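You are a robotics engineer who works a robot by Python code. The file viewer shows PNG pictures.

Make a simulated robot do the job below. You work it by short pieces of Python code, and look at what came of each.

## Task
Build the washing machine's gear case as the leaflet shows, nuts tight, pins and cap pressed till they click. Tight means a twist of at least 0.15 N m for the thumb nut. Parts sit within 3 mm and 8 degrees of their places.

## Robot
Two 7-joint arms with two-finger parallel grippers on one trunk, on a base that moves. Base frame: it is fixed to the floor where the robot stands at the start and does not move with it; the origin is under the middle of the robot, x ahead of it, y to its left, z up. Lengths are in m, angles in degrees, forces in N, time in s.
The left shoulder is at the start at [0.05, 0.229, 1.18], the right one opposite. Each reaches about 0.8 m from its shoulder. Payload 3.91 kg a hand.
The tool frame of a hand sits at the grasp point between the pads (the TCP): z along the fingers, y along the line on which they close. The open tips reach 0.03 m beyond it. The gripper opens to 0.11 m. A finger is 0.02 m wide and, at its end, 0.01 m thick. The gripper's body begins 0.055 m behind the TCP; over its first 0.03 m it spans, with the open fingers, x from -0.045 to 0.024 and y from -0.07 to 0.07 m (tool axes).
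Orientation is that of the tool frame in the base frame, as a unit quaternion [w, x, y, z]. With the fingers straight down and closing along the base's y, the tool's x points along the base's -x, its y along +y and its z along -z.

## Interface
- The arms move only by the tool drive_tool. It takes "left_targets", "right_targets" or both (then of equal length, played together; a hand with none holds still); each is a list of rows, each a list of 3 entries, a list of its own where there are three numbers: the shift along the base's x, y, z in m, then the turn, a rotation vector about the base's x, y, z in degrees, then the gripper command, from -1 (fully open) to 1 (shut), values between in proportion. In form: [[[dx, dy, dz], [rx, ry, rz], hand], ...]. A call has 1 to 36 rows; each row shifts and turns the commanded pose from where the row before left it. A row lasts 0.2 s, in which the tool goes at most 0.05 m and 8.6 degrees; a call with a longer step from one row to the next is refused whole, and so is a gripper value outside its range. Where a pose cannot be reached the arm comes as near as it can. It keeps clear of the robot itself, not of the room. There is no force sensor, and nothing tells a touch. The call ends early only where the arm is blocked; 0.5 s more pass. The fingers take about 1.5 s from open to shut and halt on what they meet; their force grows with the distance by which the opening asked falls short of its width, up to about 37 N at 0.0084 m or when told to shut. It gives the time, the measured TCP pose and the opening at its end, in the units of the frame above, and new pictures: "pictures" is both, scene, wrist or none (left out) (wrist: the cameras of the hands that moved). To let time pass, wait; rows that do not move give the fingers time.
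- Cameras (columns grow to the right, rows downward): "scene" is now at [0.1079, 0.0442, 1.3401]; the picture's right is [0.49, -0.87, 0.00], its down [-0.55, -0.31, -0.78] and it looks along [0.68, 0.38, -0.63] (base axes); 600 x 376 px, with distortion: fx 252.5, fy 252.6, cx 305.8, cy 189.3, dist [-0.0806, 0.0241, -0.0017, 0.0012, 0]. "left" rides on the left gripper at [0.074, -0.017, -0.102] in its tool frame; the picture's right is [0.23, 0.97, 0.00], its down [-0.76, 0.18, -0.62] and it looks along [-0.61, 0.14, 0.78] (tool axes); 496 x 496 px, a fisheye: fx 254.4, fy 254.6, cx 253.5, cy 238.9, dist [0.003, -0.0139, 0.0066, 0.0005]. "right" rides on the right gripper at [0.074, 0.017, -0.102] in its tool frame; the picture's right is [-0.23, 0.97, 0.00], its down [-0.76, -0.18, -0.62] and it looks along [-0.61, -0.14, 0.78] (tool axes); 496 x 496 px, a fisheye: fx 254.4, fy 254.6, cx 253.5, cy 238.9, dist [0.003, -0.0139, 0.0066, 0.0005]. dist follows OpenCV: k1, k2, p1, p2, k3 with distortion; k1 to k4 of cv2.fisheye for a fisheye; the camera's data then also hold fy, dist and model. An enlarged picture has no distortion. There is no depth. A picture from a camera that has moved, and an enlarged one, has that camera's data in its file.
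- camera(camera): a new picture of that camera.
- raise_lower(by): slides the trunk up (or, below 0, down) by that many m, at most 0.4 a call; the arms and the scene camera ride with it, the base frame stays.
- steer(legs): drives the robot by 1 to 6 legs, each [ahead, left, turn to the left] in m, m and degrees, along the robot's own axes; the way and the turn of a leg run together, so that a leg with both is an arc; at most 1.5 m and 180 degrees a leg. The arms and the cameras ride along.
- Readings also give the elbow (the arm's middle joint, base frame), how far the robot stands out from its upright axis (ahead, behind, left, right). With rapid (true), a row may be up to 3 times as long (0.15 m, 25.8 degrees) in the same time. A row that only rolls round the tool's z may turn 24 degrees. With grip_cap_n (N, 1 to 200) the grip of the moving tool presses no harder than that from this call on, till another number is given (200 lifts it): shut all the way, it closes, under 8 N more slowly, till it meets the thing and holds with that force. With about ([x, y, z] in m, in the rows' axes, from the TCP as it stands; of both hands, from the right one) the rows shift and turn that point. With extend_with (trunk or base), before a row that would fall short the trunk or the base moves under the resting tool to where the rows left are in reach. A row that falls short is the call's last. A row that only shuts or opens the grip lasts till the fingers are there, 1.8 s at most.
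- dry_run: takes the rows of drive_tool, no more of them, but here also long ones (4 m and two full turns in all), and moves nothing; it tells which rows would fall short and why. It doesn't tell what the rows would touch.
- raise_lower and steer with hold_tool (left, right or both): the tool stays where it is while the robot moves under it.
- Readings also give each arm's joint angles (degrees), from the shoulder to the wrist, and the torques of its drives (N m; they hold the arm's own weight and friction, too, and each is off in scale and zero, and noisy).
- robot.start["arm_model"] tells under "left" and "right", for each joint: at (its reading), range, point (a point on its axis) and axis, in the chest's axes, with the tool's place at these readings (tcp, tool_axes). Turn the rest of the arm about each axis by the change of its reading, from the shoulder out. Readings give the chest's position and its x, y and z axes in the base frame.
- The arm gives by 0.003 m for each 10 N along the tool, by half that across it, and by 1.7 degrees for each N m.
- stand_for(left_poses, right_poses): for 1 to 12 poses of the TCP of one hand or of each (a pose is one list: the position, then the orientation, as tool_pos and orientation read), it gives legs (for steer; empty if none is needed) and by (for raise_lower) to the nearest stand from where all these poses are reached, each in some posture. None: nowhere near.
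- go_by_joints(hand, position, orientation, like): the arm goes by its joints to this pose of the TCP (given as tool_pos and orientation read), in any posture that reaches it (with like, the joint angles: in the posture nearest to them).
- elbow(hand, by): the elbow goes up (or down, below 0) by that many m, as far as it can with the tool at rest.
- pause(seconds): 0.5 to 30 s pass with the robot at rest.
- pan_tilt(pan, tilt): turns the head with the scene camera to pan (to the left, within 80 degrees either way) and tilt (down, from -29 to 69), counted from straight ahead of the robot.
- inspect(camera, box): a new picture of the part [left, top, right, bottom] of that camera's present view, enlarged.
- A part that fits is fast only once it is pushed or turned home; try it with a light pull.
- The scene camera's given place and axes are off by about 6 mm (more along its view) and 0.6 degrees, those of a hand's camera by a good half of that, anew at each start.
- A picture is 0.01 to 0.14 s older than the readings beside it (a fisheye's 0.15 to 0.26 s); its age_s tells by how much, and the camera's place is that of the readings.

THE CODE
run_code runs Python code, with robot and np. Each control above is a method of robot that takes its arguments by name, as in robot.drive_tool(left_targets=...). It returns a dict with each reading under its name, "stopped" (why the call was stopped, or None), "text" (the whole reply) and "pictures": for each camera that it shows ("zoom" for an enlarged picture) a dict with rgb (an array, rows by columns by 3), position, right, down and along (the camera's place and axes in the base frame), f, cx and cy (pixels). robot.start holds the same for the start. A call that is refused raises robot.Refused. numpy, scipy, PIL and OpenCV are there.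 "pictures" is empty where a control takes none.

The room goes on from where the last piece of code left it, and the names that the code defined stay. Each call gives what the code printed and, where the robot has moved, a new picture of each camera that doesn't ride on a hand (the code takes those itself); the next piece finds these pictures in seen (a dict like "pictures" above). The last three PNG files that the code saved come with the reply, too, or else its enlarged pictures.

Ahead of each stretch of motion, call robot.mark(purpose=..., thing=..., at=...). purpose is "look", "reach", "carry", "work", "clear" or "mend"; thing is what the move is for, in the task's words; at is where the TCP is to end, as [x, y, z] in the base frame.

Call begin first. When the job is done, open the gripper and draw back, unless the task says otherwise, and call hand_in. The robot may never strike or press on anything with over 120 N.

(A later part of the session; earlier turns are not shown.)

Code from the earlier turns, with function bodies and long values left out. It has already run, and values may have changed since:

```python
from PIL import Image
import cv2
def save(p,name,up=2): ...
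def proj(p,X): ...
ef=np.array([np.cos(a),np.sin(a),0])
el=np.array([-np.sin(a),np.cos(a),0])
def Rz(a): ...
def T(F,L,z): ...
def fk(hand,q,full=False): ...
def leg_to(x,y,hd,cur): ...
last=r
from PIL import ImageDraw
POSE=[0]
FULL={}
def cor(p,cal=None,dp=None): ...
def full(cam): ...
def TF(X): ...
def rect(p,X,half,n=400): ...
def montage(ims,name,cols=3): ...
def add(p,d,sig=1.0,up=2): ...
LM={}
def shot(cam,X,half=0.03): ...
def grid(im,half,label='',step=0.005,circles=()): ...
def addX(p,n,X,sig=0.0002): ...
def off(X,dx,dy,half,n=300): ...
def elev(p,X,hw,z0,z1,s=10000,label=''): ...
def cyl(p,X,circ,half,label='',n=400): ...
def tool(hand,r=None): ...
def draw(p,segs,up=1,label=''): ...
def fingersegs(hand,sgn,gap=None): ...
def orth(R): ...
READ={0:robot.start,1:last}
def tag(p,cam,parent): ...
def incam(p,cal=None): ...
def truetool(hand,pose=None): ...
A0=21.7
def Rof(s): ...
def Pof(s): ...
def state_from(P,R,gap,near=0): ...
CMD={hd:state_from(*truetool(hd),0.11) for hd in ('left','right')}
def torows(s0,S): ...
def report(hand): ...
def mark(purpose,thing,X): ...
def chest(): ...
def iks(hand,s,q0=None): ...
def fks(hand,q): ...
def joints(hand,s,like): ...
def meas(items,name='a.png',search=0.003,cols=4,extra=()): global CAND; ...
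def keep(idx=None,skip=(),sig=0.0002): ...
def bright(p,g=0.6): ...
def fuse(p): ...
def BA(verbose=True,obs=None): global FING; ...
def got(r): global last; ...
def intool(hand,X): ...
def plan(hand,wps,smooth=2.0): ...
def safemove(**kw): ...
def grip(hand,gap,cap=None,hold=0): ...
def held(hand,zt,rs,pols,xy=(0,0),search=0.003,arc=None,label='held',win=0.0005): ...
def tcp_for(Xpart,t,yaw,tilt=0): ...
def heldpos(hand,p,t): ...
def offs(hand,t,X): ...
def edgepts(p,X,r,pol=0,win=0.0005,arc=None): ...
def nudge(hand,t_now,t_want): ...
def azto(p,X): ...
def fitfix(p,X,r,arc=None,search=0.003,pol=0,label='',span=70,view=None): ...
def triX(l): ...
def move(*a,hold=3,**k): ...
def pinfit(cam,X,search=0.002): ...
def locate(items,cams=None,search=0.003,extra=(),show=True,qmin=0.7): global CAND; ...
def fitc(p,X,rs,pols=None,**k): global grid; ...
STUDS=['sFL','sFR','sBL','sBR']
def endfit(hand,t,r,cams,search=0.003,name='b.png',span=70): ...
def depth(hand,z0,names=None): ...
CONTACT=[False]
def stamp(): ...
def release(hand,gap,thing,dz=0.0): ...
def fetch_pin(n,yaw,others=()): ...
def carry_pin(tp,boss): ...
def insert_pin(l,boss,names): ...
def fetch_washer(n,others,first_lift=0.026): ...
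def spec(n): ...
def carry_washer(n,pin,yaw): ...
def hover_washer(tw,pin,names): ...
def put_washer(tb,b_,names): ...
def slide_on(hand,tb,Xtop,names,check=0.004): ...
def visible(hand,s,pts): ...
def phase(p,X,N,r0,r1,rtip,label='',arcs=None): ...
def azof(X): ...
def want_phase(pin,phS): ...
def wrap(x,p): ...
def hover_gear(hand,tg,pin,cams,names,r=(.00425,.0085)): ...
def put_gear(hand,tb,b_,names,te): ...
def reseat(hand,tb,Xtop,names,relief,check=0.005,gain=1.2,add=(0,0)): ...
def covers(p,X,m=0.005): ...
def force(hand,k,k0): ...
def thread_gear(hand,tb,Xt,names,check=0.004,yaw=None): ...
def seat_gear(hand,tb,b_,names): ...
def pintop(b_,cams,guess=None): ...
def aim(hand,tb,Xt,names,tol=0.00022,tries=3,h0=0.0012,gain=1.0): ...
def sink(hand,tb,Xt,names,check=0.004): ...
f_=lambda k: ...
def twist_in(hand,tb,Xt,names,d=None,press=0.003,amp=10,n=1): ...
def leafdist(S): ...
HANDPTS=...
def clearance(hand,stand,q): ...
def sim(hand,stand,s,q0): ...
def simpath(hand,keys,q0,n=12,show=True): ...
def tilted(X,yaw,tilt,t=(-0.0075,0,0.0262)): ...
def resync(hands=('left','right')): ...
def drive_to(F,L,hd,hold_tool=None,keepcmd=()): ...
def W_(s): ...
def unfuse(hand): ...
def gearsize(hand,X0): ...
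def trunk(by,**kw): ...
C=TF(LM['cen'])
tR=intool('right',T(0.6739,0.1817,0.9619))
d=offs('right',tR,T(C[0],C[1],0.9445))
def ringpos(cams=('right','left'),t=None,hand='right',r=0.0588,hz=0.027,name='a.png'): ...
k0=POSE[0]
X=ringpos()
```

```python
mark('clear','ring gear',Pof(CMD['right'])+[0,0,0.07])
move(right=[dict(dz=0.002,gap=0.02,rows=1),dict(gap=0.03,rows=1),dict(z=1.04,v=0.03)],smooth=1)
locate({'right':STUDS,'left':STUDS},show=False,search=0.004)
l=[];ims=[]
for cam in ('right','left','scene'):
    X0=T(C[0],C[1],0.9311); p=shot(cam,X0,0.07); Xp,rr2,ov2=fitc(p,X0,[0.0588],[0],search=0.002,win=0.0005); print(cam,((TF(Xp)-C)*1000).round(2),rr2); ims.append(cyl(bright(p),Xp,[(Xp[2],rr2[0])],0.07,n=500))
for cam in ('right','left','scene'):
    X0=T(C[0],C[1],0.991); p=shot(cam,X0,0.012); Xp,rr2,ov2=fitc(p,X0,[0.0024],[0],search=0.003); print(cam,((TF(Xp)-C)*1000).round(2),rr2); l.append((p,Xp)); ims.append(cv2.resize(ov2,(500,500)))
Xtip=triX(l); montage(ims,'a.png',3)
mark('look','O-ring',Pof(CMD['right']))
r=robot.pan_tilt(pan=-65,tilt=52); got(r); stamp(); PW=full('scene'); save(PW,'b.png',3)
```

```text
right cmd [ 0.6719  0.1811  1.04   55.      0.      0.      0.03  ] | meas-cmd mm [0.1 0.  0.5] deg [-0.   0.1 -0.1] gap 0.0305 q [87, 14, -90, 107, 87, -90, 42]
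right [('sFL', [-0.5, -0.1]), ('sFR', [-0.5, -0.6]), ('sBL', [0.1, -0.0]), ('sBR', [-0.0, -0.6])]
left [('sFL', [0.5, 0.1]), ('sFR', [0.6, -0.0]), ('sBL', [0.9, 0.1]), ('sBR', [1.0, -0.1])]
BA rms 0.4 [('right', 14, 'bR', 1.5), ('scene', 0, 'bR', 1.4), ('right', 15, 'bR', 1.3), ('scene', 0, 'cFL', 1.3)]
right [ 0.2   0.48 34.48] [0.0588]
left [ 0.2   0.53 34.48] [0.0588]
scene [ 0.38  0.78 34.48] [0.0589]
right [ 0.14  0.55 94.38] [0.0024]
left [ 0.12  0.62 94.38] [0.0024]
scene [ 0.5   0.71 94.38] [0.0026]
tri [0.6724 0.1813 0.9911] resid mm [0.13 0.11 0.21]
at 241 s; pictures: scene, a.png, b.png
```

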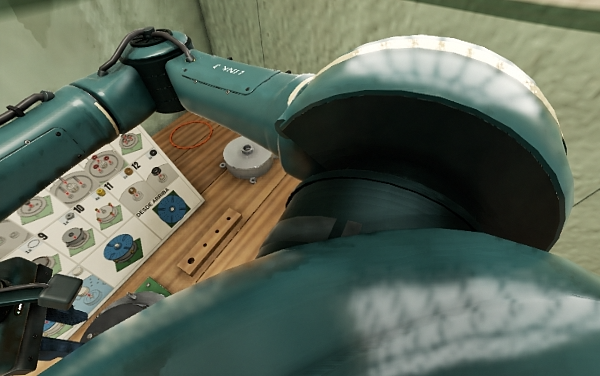

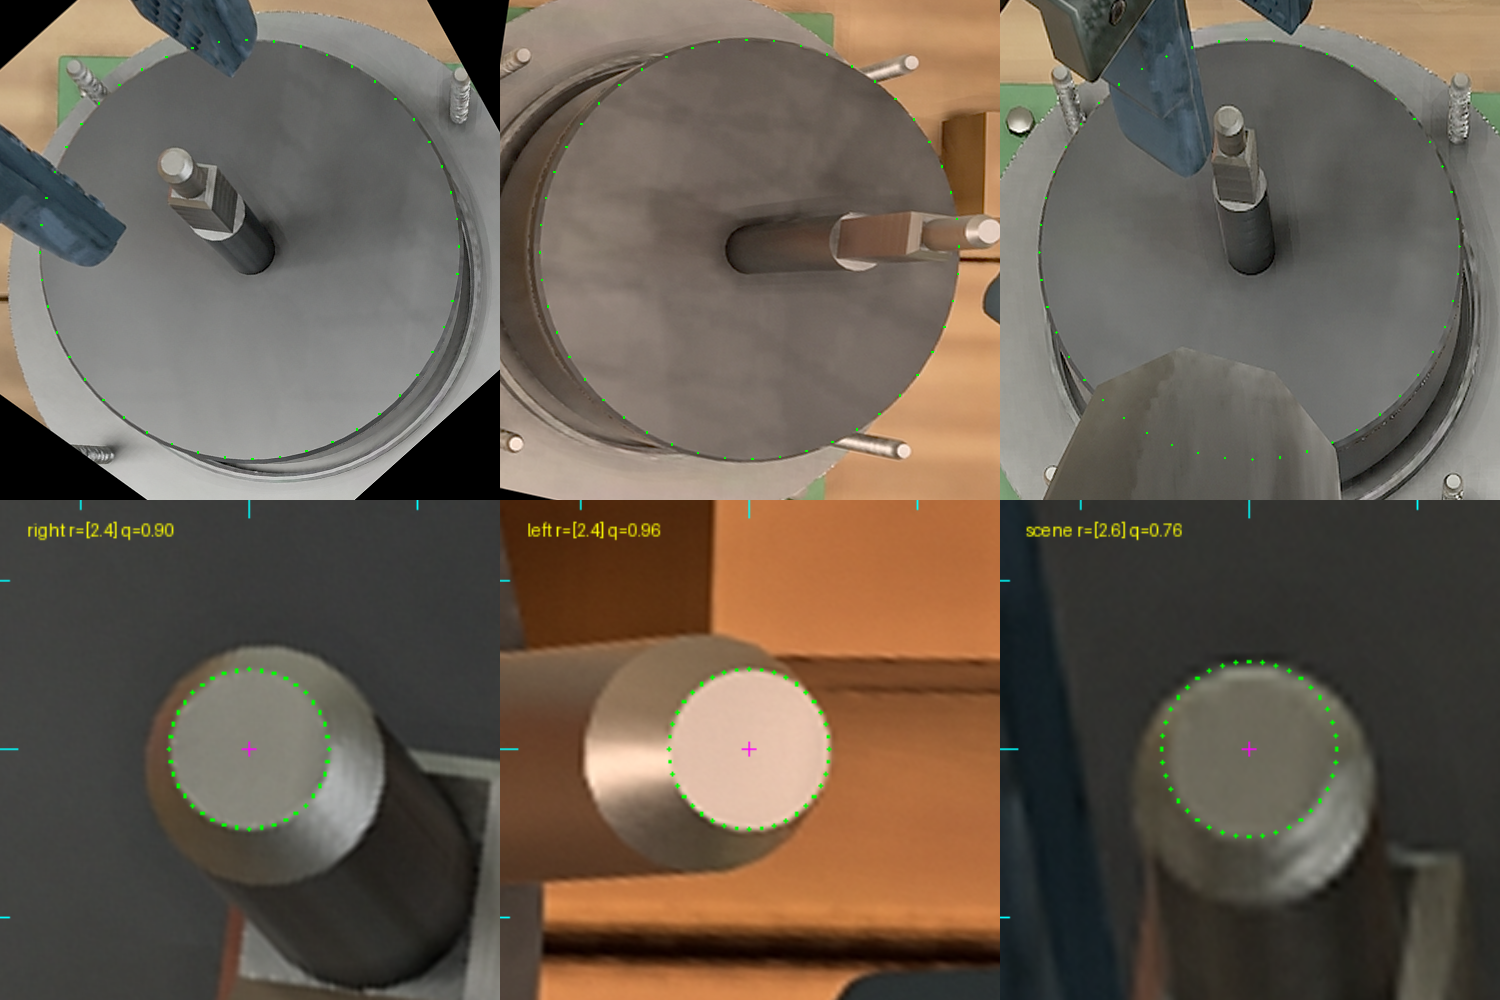

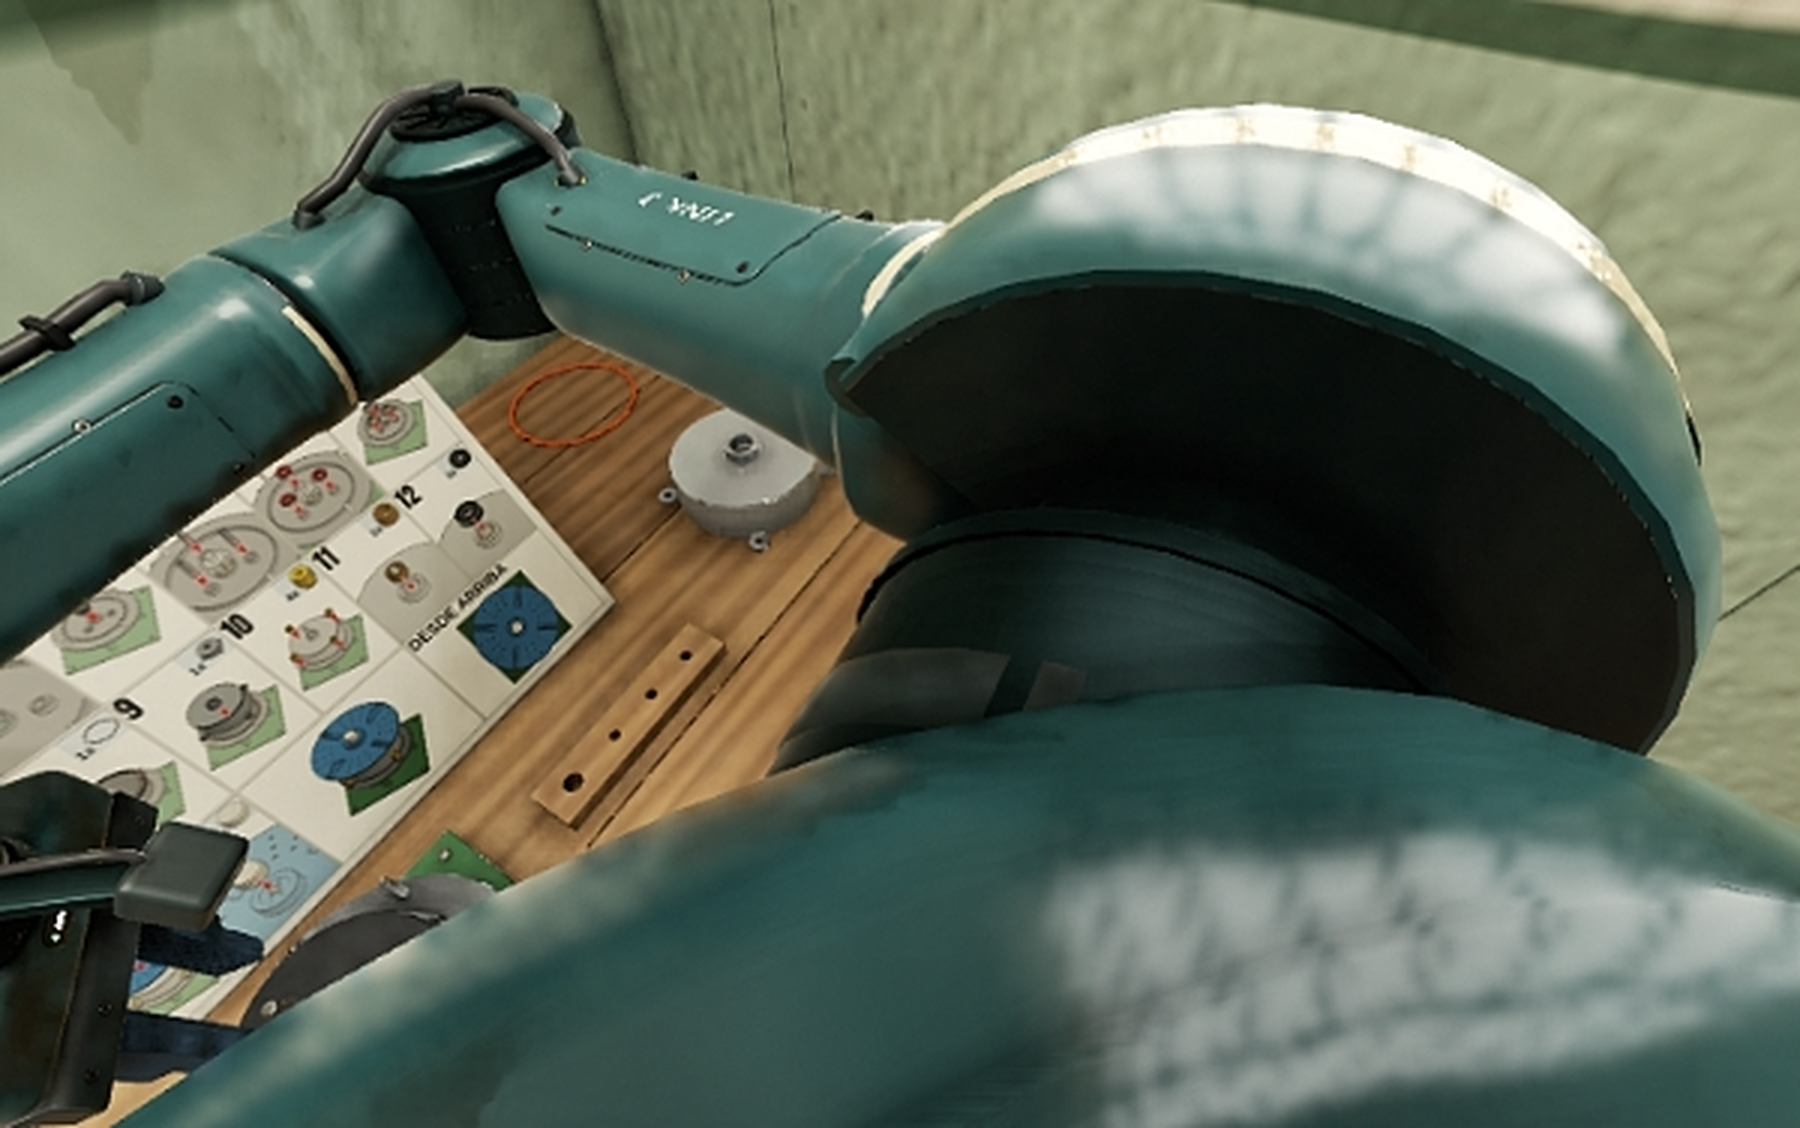

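```python
LM['tipR']=Xtip
ks=[k for k in FULL if k[0] in('right','left')][-22:]
print([(k,READ[k[1]]['time_s']) for k in ks])
def floormap(p,z=0.0,c=(0.3,-0.1),half=0.8,n=800):
    X=T(c[0],c[1],z); s=np.linspace(half,-half,n); Fg,Lg=np.meshgrid(s,s,indexing='ij')
    P=X+Fg.reshape(-1,1)*ef+Lg.reshape(-1,1)*el; q=cor(p); uv=proj(q,P).astype(np.float32); fr=((P-q['position'])@q['along'])>0.02*np.linalg.norm(P-q['position'],axis=1)
    uv[~fr]=-10
    im=cv2.remap(bright(p,0.7)['rgb'],uv[:,0].reshape(n,n),uv[:,1].reshape(n,n),cv2.INTER_CUBIC); I=Image.fromarray(im); D=ImageDraw.Draw(I)
    for v in np.arange(-1,1.3,0.1):
        y=(c[0]+half-v)/(2*half)*n; D.line([0,y,10,y],fill=(0,255,255)); D.text((12,y-5),'%.1f'%v,fill=(0,255,255))
        x=(c[1]+half-v)/(2*half)*n; D.line([x,0,x,10],fill=(0,255,255)); D.text((x-8,12),'%.1f'%v,fill=(0,255,255))
    return np.array(I)
kr=[k for k in ks if k[0]=='right']; kl=[k for k in ks if k[0]=='left']
montage([floormap(FULL[k]) for k in (kr[0],kr[1],kl[1],kl[-1])],'a.png',2)
montage([bright(FULL[k],0.7)['rgb'] for k in (kr[0],kr[1],kl[1],kl[-1])],'b.png',4)
```

```text
[(('left', 87), 172.9), (('left', 93), 192.0), (('left', 94), 194.7), (('left', 96), 197.0), (('left', 100), 215.3), (('right', 100), 215.3), (('left', 101), 216.4), (('left', 102), 218.1), (('left', 103), 220.4), (('left', 106), 225.0), (('right', 106), 225.0), (('right', 107), 226.9), (('right', 109), 228.5), (('right', 110), 231.4), (('left', 110), 231.4), (('right', 111), 232.9), (('left', 111), 232.9), (('right', 112), 234.8), (('right', 113), 236.7), (('left', 113), 236.7), (('right', 114), 238.9), (('left', 114), 238.9)]
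at 241 s; pictures: a.png, b.png
```

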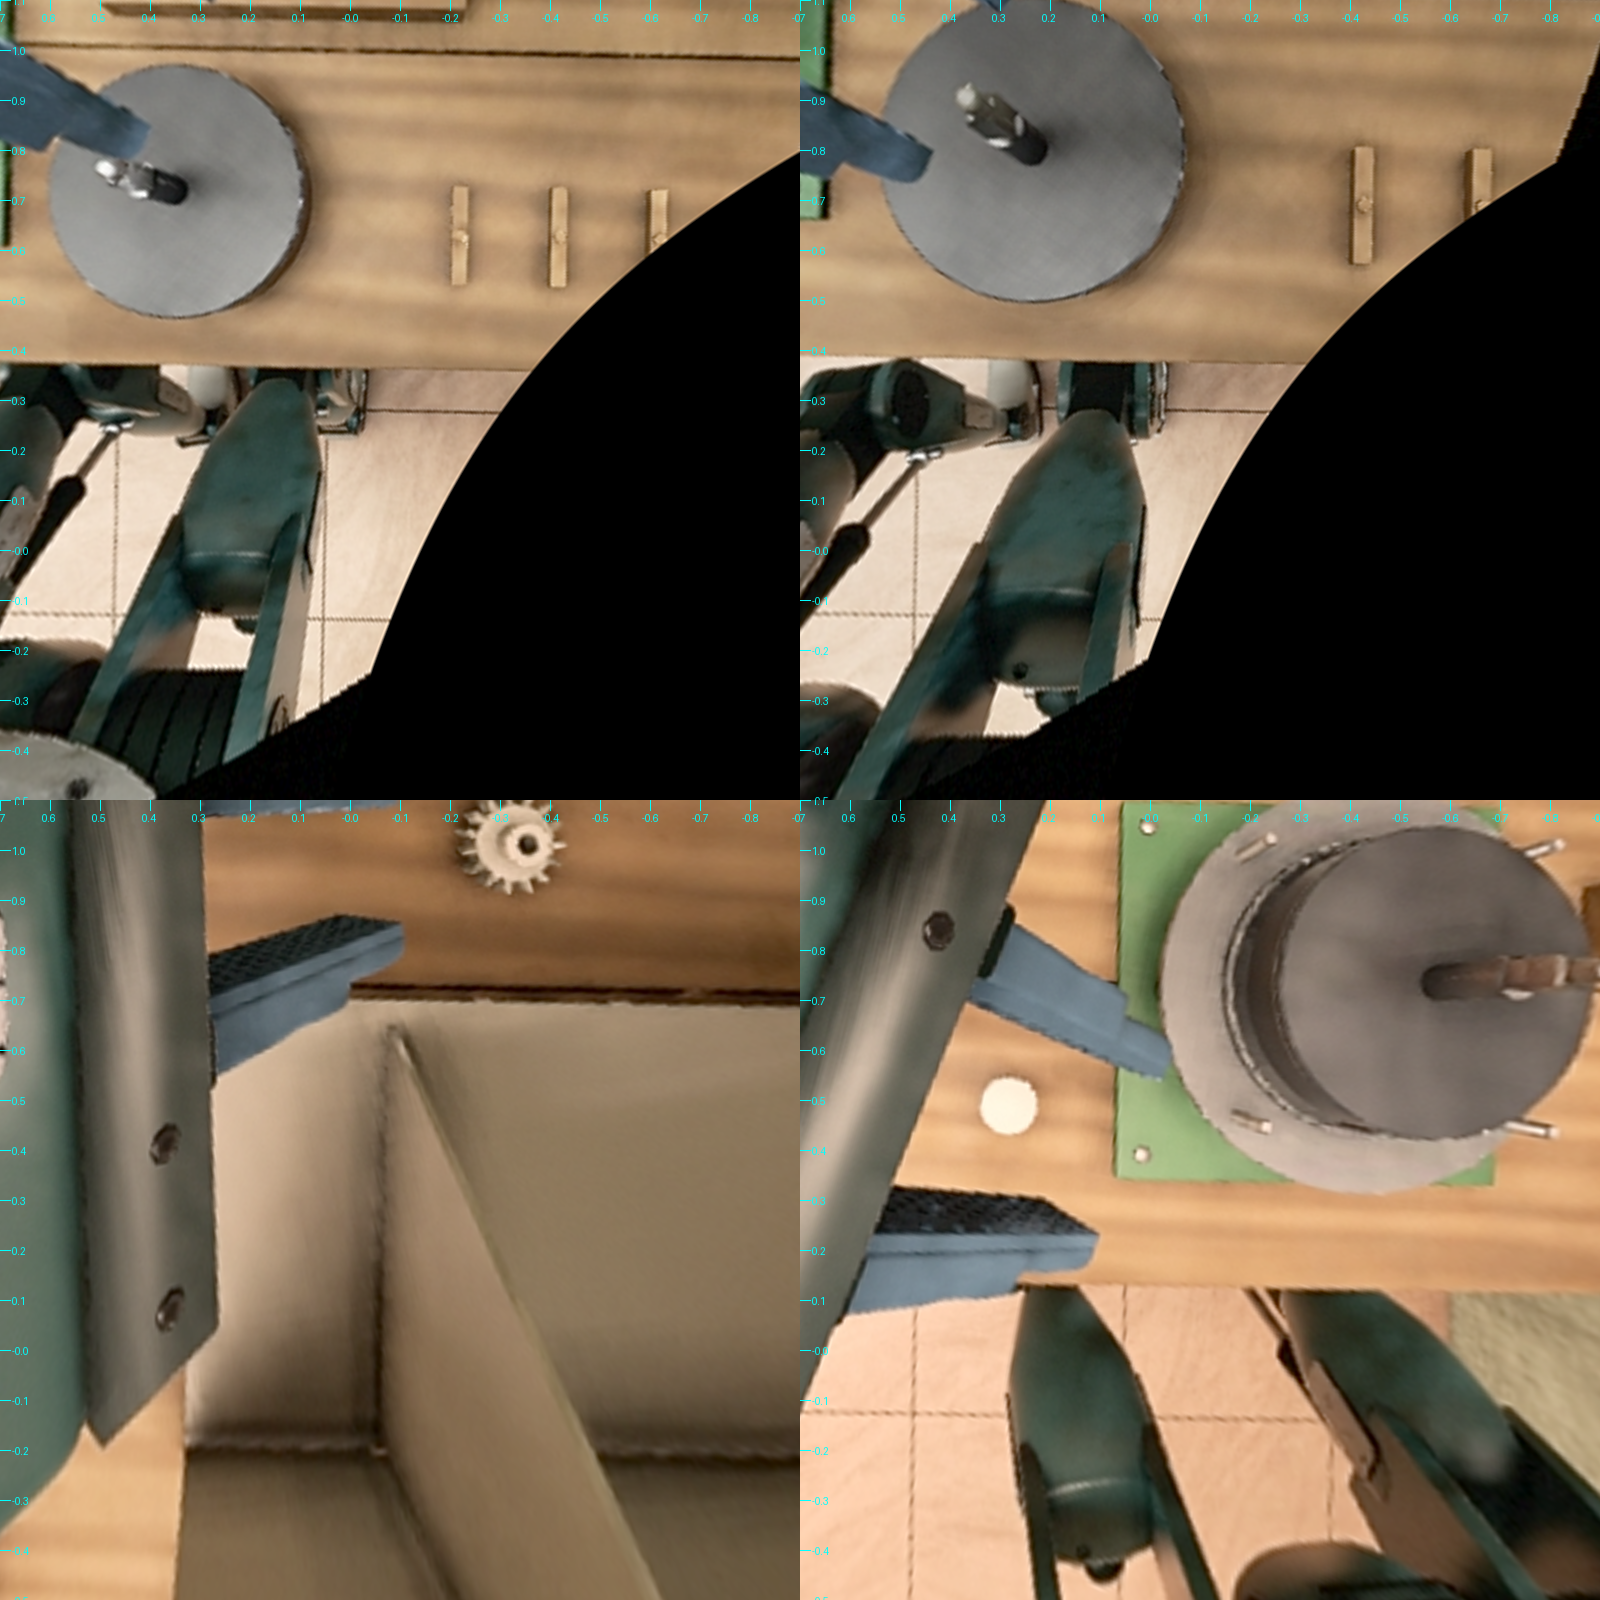

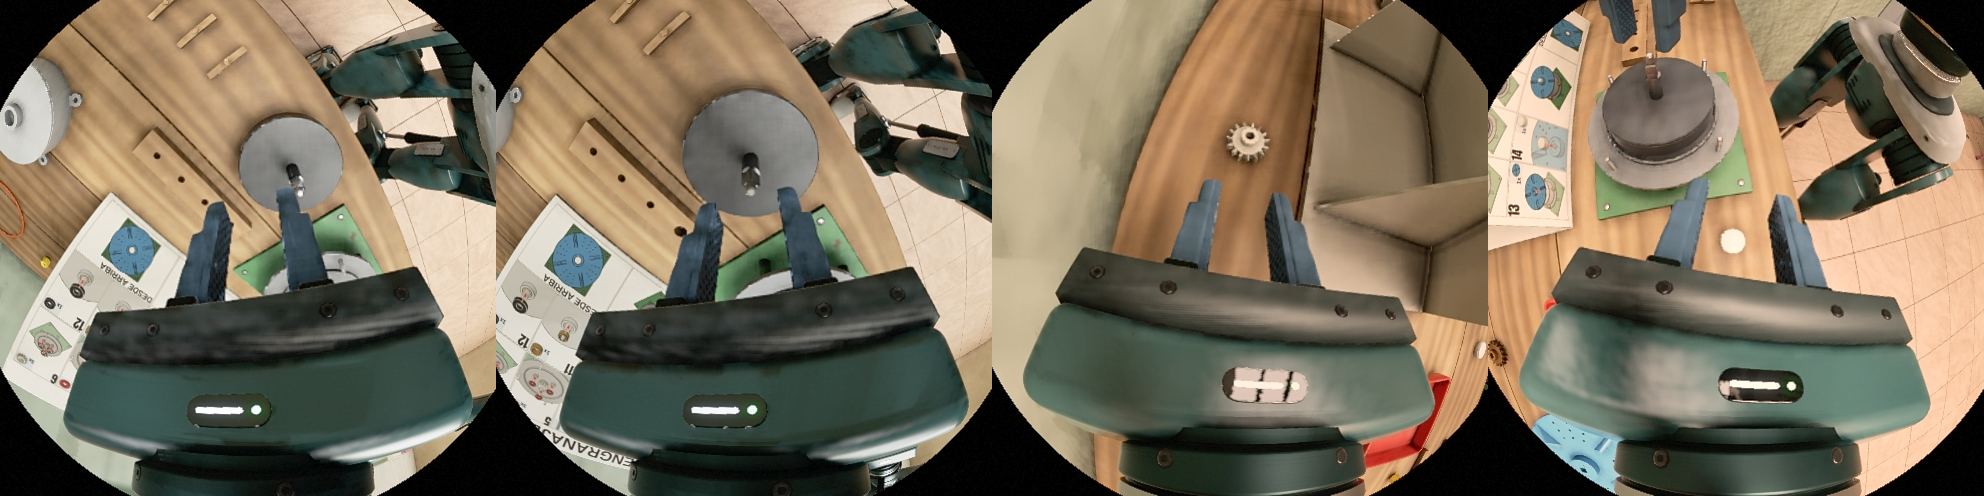

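```python
seenst=[]
for k in sorted(READ):
    r=READ[k]; s_=tuple(np.round(r['robot x, y, heading'],3))
    if not seenst or np.abs(np.array(s_)-seenst[-1]).max()>0.005:
        seenst.append(np.array(s_)); print(k,r['time_s'],TF(np.r_[s_[:2],0]).round(3),round(s_[2]-A0,1),r['chest position'][2],r['stopped'],r['stands out'])
print(HANDPTS.min(0),HANDPTS.max(0),len(HANDPTS))
def clear2(hand,stand,q):
    c,elb,wr=clearance(hand,stand,q); sF,sL,hd,cz=stand; p,R,P,A=fk(hand,q,True); W=lambda X:np.atleast_2d(X)@Rz(hd).T+[sF,sL,cz]
    hp=W(p+HANDPTS@R.T); c['rwall']=min(elb[1]-0.065,wr[1]-0.06,hp[:,1].min())+0.60
    return c,elb,wr
def simseq(hand,stand,seq,q0,n=12):
    q=np.array(q0,float)
    for a,b in zip(seq[:-1],seq[1:]):
        worst=0;cmin={}
        for t in np.linspace(0,1,n)[1:]:
            s=np.array(a)+(np.array(b)-a)*t; q,e=sim(hand,stand,s,q); worst=max(worst,e); c,elb,wr=clear2(hand,stand,q)
            for k in c: cmin[k]=min(cmin.get(k,9),c[k])
        print(np.round(b,3),q.round(0),'err %.4f'%worst,'elb',elb.round(2),{k:round(float(v),3) for k,v in cmin.items()})
    return q
def ride(s,st0,st1):
    p=Rz(st1[2]-st0[2])@(np.array(s[:3])-[st0[0],st0[1],st0[3]])+[st1[0],st1[1],st1[3]]; return list(p)+[s[3]+st1[2]-st0[2],s[4],s[5]]
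def stand_now(): 
    s_=TF(np.r_[last['robot x, y, heading'][:2],0]); return (s_[0],s_[1],last['robot x, y, heading'][2]-A0,last['chest position'][2])
st0=stand_now()
for st in ((0.31,0.0,25,1.25),(0.31,-0.1,50,1.25),(0.31,-0.1,50,1.18)):
    print(st); s0=ride(CMD['right'][:6],st0,st)
    simseq('right',st,[s0,[0.72,-0.1,1.04,85,0,0],[0.93,-0.31,0.96,90,0,0],[0.975,-0.323,0.869,90,0,0],[0.95,-0.32,0.97,90,0,0],[0.72,-0.15,1.04,140,0,0],[0.672,0.112,1.04,180,0,0],[0.672,0.125,0.965,180,0,18],[0.672,0.1,1.04,150,0,0],[0.793,-0.319,0.93,70,0,0],[0.672,0.18,1.08,100,0,0],[0.85,-0.25,1.0,60,0,0],[1.068,-0.176,0.90,60,0,0]],last['right_joint angles'])
```

```text
0.    0.  ] [ 80.  76. -96.  77.  91. -74. -65.] err 0.0001 elb [ 0.66 -0.42  1.23] {'upper': 0.286, 'fore': 0.086, 'wrist': 0.057, 'hand': 0.037, 'table': 0.175, 'wall': 0.18, 'rwall': 0.1}
[ 0.975 -0.323  0.869 90.     0.     0.   ] [ 69.  61. -97.  48.  99. -64. -79.] err 0.0001 elb [ 0.7  -0.36  1.19] {'upper': 0.238, 'fore': 0.124, 'wrist': 0.111, 'hand': 0.119, 'table': 0.084, 'wall': 0.135, 'rwall': 0.123}
[ 0.95 -0.32  0.97 90.    0.    0.  ] [ 81.  74. -96.  70.  93. -76. -69.] err 0.0002 elb [ 0.67 -0.41  1.23] {'upper': 0.244, 'fore': 0.13, 'wrist': 0.12, 'hand': 0.126, 'table': 0.093, 'wall': 0.137, 'rwall': 0.129}
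[  0.72  -0.15   1.04 140.     0.     0.  ] [ 88.  83. -92. 135.  87. -87. -63.] err 0.0000 elb [ 0.63 -0.44  1.25] {'upper': 0.292, 'fore': 0.105, 'wrist': 0.079, 'hand': 0.051, 'table': 0.191, 'wall': 0.179, 'rwall': 0.088}
[  0.672   0.112   1.04  180.      0.      0.   ] [ 88.  27. -92. 113.  87. -88. -69.] err 0.0000 elb [ 0.76 -0.17  1.24] {'upper': 0.094, 'fore': 0.094, 'wrist': 0.083, 'hand': 0.079, 'table': 0.255, 'wall': 0.342, 'rwall': 0.114}
[  0.672   0.125   0.965 180.      0.     18.   ] [  83.   12. -101.   95.   88.  -95.  -72.] err 0.0002 elb [ 0.75 -0.1   1.21] {'upper': 0.071, 'fore': 0.084, 'wrist': 0.112, 'hand': 0.068, 'table': 0.159, 'wall': 0.388, 'rwall': 0.367}
[  0.672   0.1     1.04  150.      0.      0.   ] [ 88.  29. -92. 115.  87. -88. -39.] err 0.0000 elb [ 0.76 -0.19  1.24] {'upper': 0.071, 'fore': 0.084, 'wrist': 0.114, 'hand': 0.072, 'table': 0.168, 'wall': 0.376, 'rwall': 0.348}
[ 0.793 -0.319  0.93  70.     0.     0.   ] [  76.   96. -102.  109.   83.  -65.  -31.] err 0.0001 elb [ 0.57 -0.47  1.25] {'upper': 0.127, 'fore': 0.083, 'wrist': 0.056, 'hand': 0.057, 'table': 0.145, 'wall': 0.305, 'rwall': 0.061}
[  0.672   0.18    1.08  100.      0.      0.   ] [ 91.  14. -88.  99.  91. -93.   9.] err 0.0001 elb [ 0.75 -0.11  1.26] {'upper': 0.081, 'fore': 0.081, 'wrist': 0.053, 'hand': 0.056, 'table': 0.159, 'wall': 0.317, 'rwall': 0.067}
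[ 0.85 -0.25  1.   60.    0.    0.  ] [ 82.  85. -92. 104.  87. -80. -15.] err 0.0001 elb [ 0.63 -0.44  1.24] {'upper': 0.087, 'fore': 0.073, 'wrist': 0.04, 'hand': 0.041, 'table': 0.215, 'wall': 0.246, 'rwall': 0.091}
[ 1.068 -0.176  0.9   60.     0.     0.   ] [ 74.  29. -92.  13.  97. -71. -53.] err 0.0511 elb [ 0.75 -0.2   1.17] {'upper': 0.088, 'fore': -0.008, 'wrist': 0.007, 'hand': -0.001, 'table': 0.115, 'wall': 0.046, 'rwall': 0.103}
(0.31, -0.1, 50, 1.25)
[ 0.72 -0.1   1.04 85.    0.    0.  ] [ 85.  90. -90. 142.  87. -87.  17.] err 0.0050 elb [ 0.77 -0.39  1.25] {'upper': 0.062, 'fore': 0.075, 'wrist': 0.074, 'hand': 0.081, 'table': 0.254, 'wall': 0.382, 'rwall': 0.141}
[ 0.93 -0.31  0.96 90.    0.    0.  ] [  80.  109. -102.   97.   91.  -68.  -53.] err 0.0000 elb [ 0.7  -0.46  1.26] {'upper': 0.25, 'fore': 0.086, 'wrist': 0.057, 'hand': 0.037, 'table': 0.175, 'wall': 0.18, 'rwall': 0.065}
[ 0.975 -0.323  0.869 90.     0.     0.   ] [  77.   94. -117.   75.  103.  -52.  -64.] err 0.0000 elb [ 0.75 -0.41  1.24] {'upper': 0.245, 'fore': 0.124, 'wrist': 0.111, 'hand': 0.119, 'table': 0.084, 'wall': 0.135, 'rwall': 0.075}
[ 0.95 -0.32  0.97 90.    0.    0.  ] [  82.  107. -101.   91.   92.  -71.  -57.] err 0.0002 elb [ 0.7  -0.46  1.26] {'upper': 0.249, 'fore': 0.13, 'wrist': 0.12, 'hand': 0.126, 'table': 0.093, 'wall': 0.137, 'rwall': 0.076}
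[  0.72  -0.15   1.04 140.     0.     0.  ] [ 80. 102. -87. 142.  90. -85. -50.] err 0.0181 elb [ 0.72 -0.44  1.26] {'upper': 0.262, 'fore': 0.098, 'wrist': 0.073, 'hand': 0.051, 'table': 0.191, 'wall': 0.179, 'rwall': 0.057}
[  0.672   0.112   1.04  180.      0.      0.   ] [ 81.  42. -83. 116.  84. -94. -57.] err 0.0153 elb [ 0.82 -0.15  1.21] {'upper': 0.062, 'fore': 0.071, 'wrist': 0.071, 'hand': 0.076, 'table': 0.251, 'wall': 0.325, 'rwall': 0.118}
[  0.672   0.125   0.965 180.      0.     18.   ] [  76.   30.  -91.   97.   86. -100.  -62.] err 0.0002 elb [ 0.8  -0.09  1.18] {'upper': 0.047, 'fore': 0.06, 'wrist': 0.112, 'hand': 0.068, 'table': 0.159, 'wall': 0.388, 'rwall': 0.391}
[  0.672   0.1     1.04  150.      0.      0.   ] [ 80.  44. -82. 119.  84. -94. -26.] err 0.0000 elb [ 0.82 -0.16  1.21] {'upper': 0.048, 'fore': 0.061, 'wrist': 0.114, 'hand': 0.072, 'table': 0.168, 'wall': 0.376, 'rwall': 0.375}
[ 0.793 -0.319  0.93  70.     0.     0.   ] [  61.  122. -104.  124.   81.  -49.  -17.] err 0.0001 elb [ 0.64 -0.49  1.32] {'upper': 0.091, 'fore': 0.074, 'wrist': 0.056, 'hand': 0.057, 'table': 0.145, 'wall': 0.305, 'rwall': 0.049}
[  0.672   0.18    1.08  100.      0.      0.   ] [  83.   30.  -78.  101.   86. -100.   20.] err 0.0001 elb [ 0.8  -0.09  1.22] {'upper': 0.058, 'fore': 0.071, 'wrist': 0.053, 'hand': 0.056, 'table': 0.159, 'wall': 0.317, 'rwall': 0.055}
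[ 0.85 -0.25  1.   60.    0.    0.  ] [ 66. 114. -86. 120.  89. -70.  -4.] err 0.0001 elb [ 0.68 -0.47  1.3 ] {'upper': 0.058, 'fore': 0.071, 'wrist': 0.04, 'hand': 0.041, 'table': 0.215, 'wall': 0.246, 'rwall': 0.063}
[ 1.068 -0.176  0.9   60.     0.     0.   ] [ 65.  68. -87.  48.  97. -69. -31.] err 0.0001 elb [ 0.81 -0.29  1.19] {'upper': 0.161, 'fore': 0.018, 'wrist': 0.007, 'hand': -0.001, 'table': 0.115, 'wall': 0.028, 'rwall': 0.073}
(0.31, -0.1, 50, 1.18)
[ 0.72 -0.1   1.04 85.    0.    0.  ] [ 94.  90. -80. 142. 101. -98.  18.] err 0.0026 elb [ 0.77 -0.39  1.18] {'upper': 0.044, 'fore': 0.057, 'wrist': 0.077, 'hand': 0.082, 'table': 0.193, 'wall': 0.385, 'rwall': 0.142}
[ 0.93 -0.31  0.96 90.    0.    0.  ] [ 88. 112. -94.  99.  90. -84. -53.] err 0.0000 elb [ 0.68 -0.47  1.18] {'upper': 0.241, 'fore': 0.086, 'wrist': 0.057, 'hand': 0.037, 'table': 0.175, 'wall': 0.18, 'rwall': 0.057}
[ 0.975 -0.323  0.869 90.     0.     0.   ] [  85.  102. -109.   82.   94.  -67.  -61.] err 0.0000 elb [ 0.72 -0.44  1.18] {'upper': 0.254, 'fore': 0.124, 'wrist': 0.111, 'hand': 0.119, 'table': 0.084, 'wall': 0.135, 'rwall': 0.063}
[ 0.95 -0.32  0.97 90.    0.    0.  ] [ 89. 110. -93.  94.  90. -86. -57.] err 0.0002 elb [ 0.69 -0.47  1.18] {'upper': 0.256, 'fore': 0.13, 'wrist': 0.12, 'hand': 0.126, 'table': 0.093, 'wall': 0.137, 'rwall': 0.067}
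[  0.72  -0.15   1.04 140.     0.     0.  ] [ 92. 102. -78. 142. 104. -99. -49.] err 0.0147 elb [ 0.72 -0.44  1.18] {'upper': 0.254, 'fore': 0.102, 'wrist': 0.077, 'hand': 0.051, 'table': 0.191, 'wall': 0.179, 'rwall': 0.052}
[  0.672   0.112   1.04  180.      0.      0.   ] [ 89.  42. -80. 115.  94. -99. -56.] err 0.0120 elb [ 0.82 -0.14  1.18] {'upper': 0.051, 'fore': 0.062, 'wrist': 0.075, 'hand': 0.079, 'table': 0.254, 'wall': 0.329, 'rwall': 0.119}
[  0.672   0.125   0.965 180.      0.     18.   ] [  84.   30.  -89.  100.   94. -105.  -59.] err 0.0002 elb [ 0.8  -0.09  1.15] {'upper': 0.037, 'fore': 0.05, 'wrist': 0.113, 'hand': 0.068, 'table': 0.159, 'wall': 0.388, 'rwall': 0.396}
[  0.672   0.1     1.04  150.      0.      0.   ] [ 90.  44. -80. 118.  95. -99. -25.] err 0.0002 elb [ 0.82 -0.16  1.18] {'upper': 0.038, 'fore': 0.051, 'wrist': 0.114, 'hand': 0.072, 'table': 0.168, 'wall': 0.376, 'rwall': 0.379}
[ 0.793 -0.319  0.93  70.     0.     0.   ] [ 77. 132. -98. 128.  86. -71. -24.] err 0.0013 elb [ 0.58 -0.51  1.22] {'upper': 0.081, 'fore': 0.067, 'wrist': 0.055, 'hand': 0.057, 'table': 0.145, 'wall': 0.305, 'rwall': 0.025}
[  0.672   0.18    1.08  100.      0.      0.   ] [  93.   29.  -77.   99.   94. -104.   20.] err 0.0001 elb [ 0.8  -0.08  1.2 ] {'upper': 0.048, 'fore': 0.061, 'wrist': 0.053, 'hand': 0.056, 'table': 0.159, 'wall': 0.317, 'rwall': 0.031}
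[ 0.85 -0.25  1.   60.    0.    0.  ] [ 80. 116. -82. 121.  93. -87.  -5.] err 0.0001 elb [ 0.66 -0.48  1.2 ] {'upper': 0.049, 'fore': 0.062, 'wrist': 0.04, 'hand': 0.041, 'table': 0.215, 'wall': 0.246, 'rwall': 0.052}
[ 1.068 -0.176  0.9   60.     0.     0.   ] [ 75.  73. -88.  56.  93. -78. -28.] err 0.0001 elb [ 0.81 -0.31  1.15] {'upper': 0.17, 'fore': 0.018, 'wrist': 0.007, 'hand': -0.001, 'table': 0.115, 'wall': 0.028, 'rwall': 0.061}
at 241 s; pictures: none, as the robot has not moved
```

```python
seenst=[]
for k in sorted(READ):
    r=READ[k]; s_=tuple(np.round(r['robot x, y, heading'],3))
    if not seenst or np.abs(np.array(s_)-seenst[-1]).max()>0.005:
        seenst.append(np.array(s_)); print(k,r['time_s'],TF(np.r_[s_[:2],0]).round(3),round(s_[2]-A0,1),r['chest position'][2],r['stopped'],r['stands out'])
print(HANDPTS.min(0),HANDPTS.max(0),len(HANDPTS))
```

```text
0 0.0 [ 0.001 -0.003  0.   ] -22.0 1.1797 None [0.456, 0.295, 0.588, 0.295]
1 4.2 [0.323 0.179 0.   ] 0.4 1.1808 None [0.457, 0.295, 0.588, 0.295]
3 10.3 [0.323 0.179 0.   ] 0.3 1.1807 None [0.682, 0.295, 0.343, 0.55]
4 10.8 [0.323 0.179 0.   ] 0.4 1.1807 None [0.682, 0.295, 0.344, 0.55]
6 14.9 [0.323 0.179 0.   ] 0.3 1.1842 None [0.651, 0.295, 0.403, 0.55]
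7 18.2 [0.323 0.179 0.   ] 0.4 1.1829 None [0.434, 0.295, 0.348, 0.55]
10 21.7 [0.323 0.179 0.   ] 0.3 1.1825 None [0.434, 0.295, 0.349, 0.55]
12 24.8 [0.323 0.179 0.   ] 0.4 1.183 None [0.443, 0.295, 0.559, 0.512]
24 45.0 [0.323 0.179 0.   ] 0.3 1.1869 None [0.427, 0.295, 0.558, 0.333]
25 46.5 [0.323 0.179 0.   ] 0.4 1.1888 None [0.429, 0.295, 0.559, 0.333]
26 46.9 [0.323 0.179 0.   ] 0.3 1.1889 None [0.428, 0.295, 0.559, 0.333]
27 48.1 [0.323 0.179 0.   ] 0.4 1.1888 None [0.427, 0.295, 0.559, 0.334]
33 60.2 [0.323 0.179 0.   ] 0.3 1.1821 None [0.405, 0.295, 0.559, 0.389]
34 61.7 [0.323 0.179 0.   ] 0.4 1.182 None [0.405, 0.295, 0.559, 0.389]
35 62.1 [0.323 0.179 0.   ] 0.3 1.1821 None [0.405, 0.295, 0.559, 0.389]
36 62.8 [0.323 0.179 0.   ] 0.4 1.1818 None [0.404, 0.295, 0.559, 0.39]
42 76.6 [0.323 0.179 0.   ] 0.3 1.1781 None [0.408, 0.295, 0.559, 0.336]
43 78.1 [0.323 0.179 0.   ] 0.4 1.1774 None [0.409, 0.295, 0.559, 0.336]
44 78.5 [0.323 0.179 0.   ] 0.3 1.1775 None [0.409, 0.295, 0.559, 0.336]
45 79.2 [0.323 0.179 0.   ] 0.4 1.1774 None [0.409, 0.295, 0.559, 0.336]
52 93.6 [0.323 0.179 0.   ] 0.3 1.1737 None [0.427, 0.295, 0.559, 0.336]
53 97.9 [0.323 0.179 0.   ] 0.4 1.1747 None [0.359, 0.295, 0.559, 0.601]
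59 108.9 [0.323 0.179 0.   ] 0.3 1.1722 None [0.405, 0.295, 0.559, 0.393]
61 114.1 [0.323 0.179 0.   ] 0.4 1.1824 None [0.359, 0.295, 0.559, 0.595]
86 170.8 [0.323 0.179 0.   ] 0.3 1.1806 None [0.416, 0.295, 0.537, 0.395]
87 172.9 [0.323 0.179 0.   ] 0.4 1.1806 None [0.416, 0.295, 0.537, 0.394]
89 174.0 [0.323 0.179 0.   ] 0.3 1.1806 None [0.416, 0.295, 0.537, 0.393]
90 177.4 [0.323 0.179 0.   ] 0.4 1.1811 None [0.664, 0.295, 0.444, 0.565]
91 186.8 [0.311 0.423 0.   ] -62.9 1.1778 None [0.339, 0.295, 0.659, 0.564]
98 210.4 [0.316 0.143 0.   ] 4.1 1.1781 None [0.667, 0.295, 0.434, 0.564]
[-0.045 -0.06  -0.135] [ 0.11   0.06  -0.055] 20
at 241 s; pictures: none, as the robot has not moved
```

```python
mark('reach','O-ring',T(0.975,-0.323,0.869))
r=drive_to(0.315,0.0,25)
r=robot.pan_tilt(pan=-28,tilt=46); got(r); stamp()
print(stand_now()); save(full('scene'),'a.png',3)
```

```text
leg [-0.038 -0.139 20.9  ]
[] None stand [ 0.3136 -0.0088  0.    ] 25.3 t 242.6
left cmd [  0.5396   0.3001   1.0185  89.2392 -45.       0.       0.04  ] | meas-cmd mm [0. 0. 0.] deg [-0.  -0.3  0.3] gap 0.0397 q [61, 66, -74, 115, 120, -72, 102]
right cmd [ 0.6335  0.1625  1.0376 76.1653  0.      0.      0.03  ] | meas-cmd mm [0. 0. 0.] deg [ 0. -0.  0.] gap 0.0305 q [87, 14, -91, 107, 87, -90, 42]
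elbows [0.2581 0.526  1.185 ] [ 0.7595 -0.1088  1.2295]
(np.float64(0.31361908381944903), np.float64(-0.009212505861567251), 25.3, 1.2485)
at 244 s; pictures: scene, a.png
```

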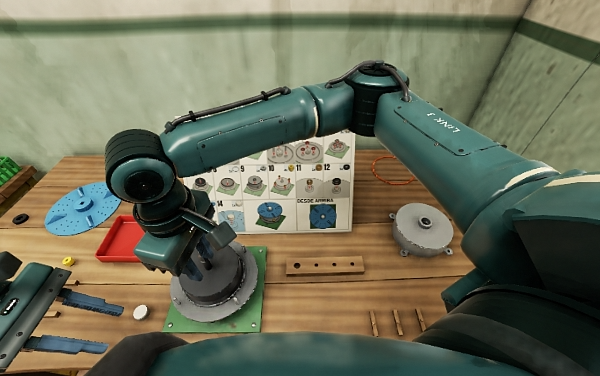

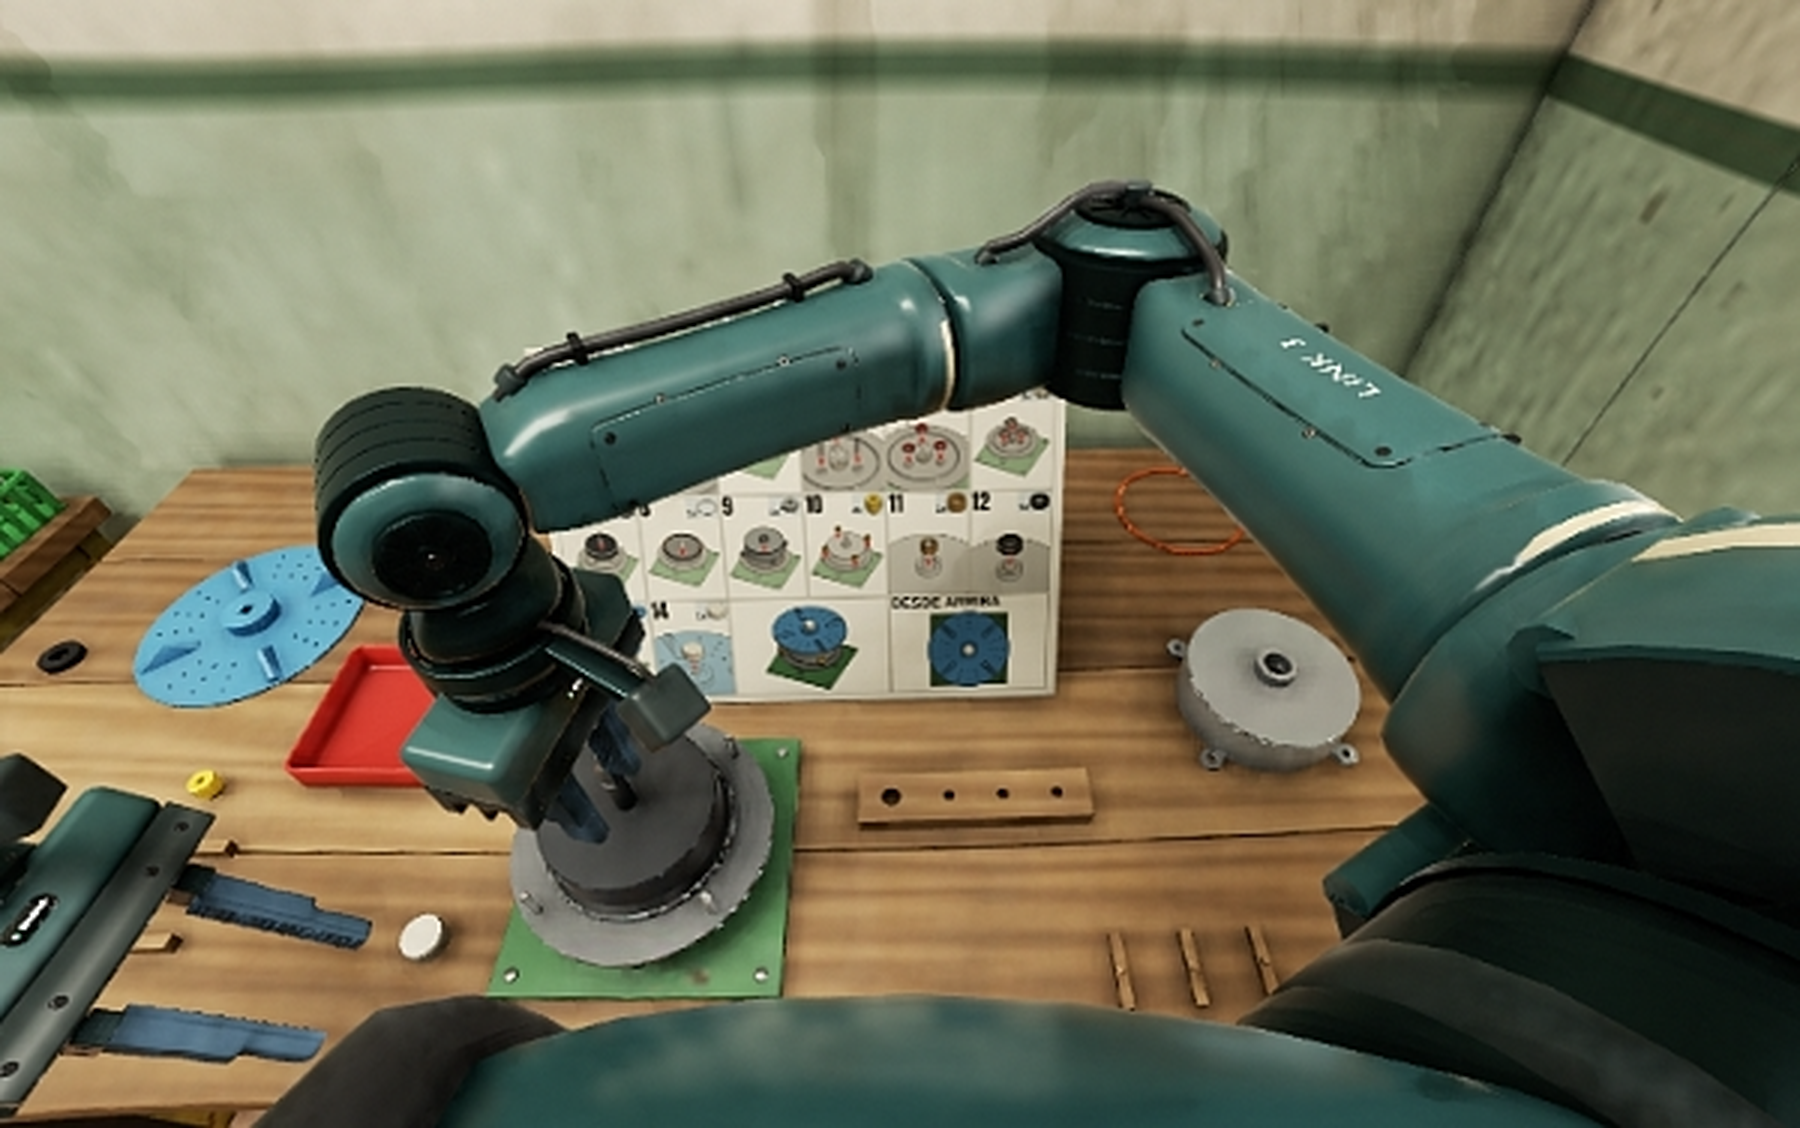

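```python
st=stand_now()
seq=[CMD['right'][:6],[0.72,-0.1,1.04,83,0,0],[0.85,-0.285,0.99,90,0,0],[0.975,-0.323,0.925,90,0,0],[0.975,-0.323,0.905,90,0,0],[0.975,-0.323,0.868,90,0,0]]
simseq('right',st,seq,last['right_joint angles'])
safemove(right=[dict(F=0.72,L=-0.1,z=1.04,yaw=83),dict(F=0.85,L=-0.285,z=0.99,yaw=90,gap=0.02),dict(F=0.975,L=-0.323,z=0.925,v=0.035),dict(z=0.905,v=0.02)])
p=shot('right',T(1.044,-0.3233,0.842),0.095); PO1=p
Xo,rr,ov=fitc(p,T(1.044,-0.3233,0.842),[0.0668,0.0712],[0,0],search=0.006,win=0.0006); print(TF(Xo),rr)
montage([cv2.resize(full('right')['rgb'],(900,900)),cyl(bright(p,0.8),Xo,[(Xo[2],rr[0]),(Xo[2],rr[1])],0.085,n=900)],'a.png',2)
```

```text
[ 0.72 -0.1   1.04 83.    0.    0.  ] [ 87.  70. -91. 133.  87. -88.   5.] err 0.0000 elb [ 0.69 -0.4   1.24] {'upper': 0.077, 'fore': 0.089, 'wrist': 0.077, 'hand': 0.081, 'table': 0.253, 'wall': 0.385, 'rwall': 0.136}
[ 0.85  -0.285  0.99  90.     0.     0.   ] [ 83.  88. -95. 104.  87. -78. -49.] err 0.0000 elb [ 0.62 -0.46  1.24] {'upper': 0.284, 'fore': 0.093, 'wrist': 0.064, 'hand': 0.066, 'table': 0.205, 'wall': 0.26, 'rwall': 0.073}
[ 0.975 -0.323  0.925 90.     0.     0.   ] [ 76.  67. -97.  59.  95. -71. -73.] err 0.0001 elb [ 0.7  -0.39  1.21] {'upper': 0.262, 'fore': 0.124, 'wrist': 0.105, 'hand': 0.094, 'table': 0.14, 'wall': 0.135, 'rwall': 0.077}
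[ 0.975 -0.323  0.905 90.     0.     0.   ] [ 74.  65. -97.  57.  96. -68. -74.] err 0.0000 elb [ 0.7  -0.38  1.2 ] {'upper': 0.257, 'fore': 0.131, 'wrist': 0.123, 'hand': 0.128, 'table': 0.12, 'wall': 0.135, 'rwall': 0.148}
[ 0.975 -0.323  0.868 90.     0.     0.   ] [ 69.  62. -97.  52.  99. -64. -76.] err 0.0001 elb [ 0.71 -0.37  1.19] {'upper': 0.245, 'fore': 0.131, 'wrist': 0.123, 'hand': 0.128, 'table': 0.083, 'wall': 0.135, 'rwall': 0.155}
23 rows: every row is in reach
right cmd [ 0.975 -0.323  0.905 90.     0.     0.     0.02 ] | meas-cmd mm [ 0.7 -0.5  3.5] deg [-0.4  0.2 -0. ] gap 0.0203 q [71, 66, -92, 57, 95, -69, -74]
[ 1.0441 -0.3253  0.842 ] [0.0658 0.0709]
at 249 s; pictures: scene, a.png
```

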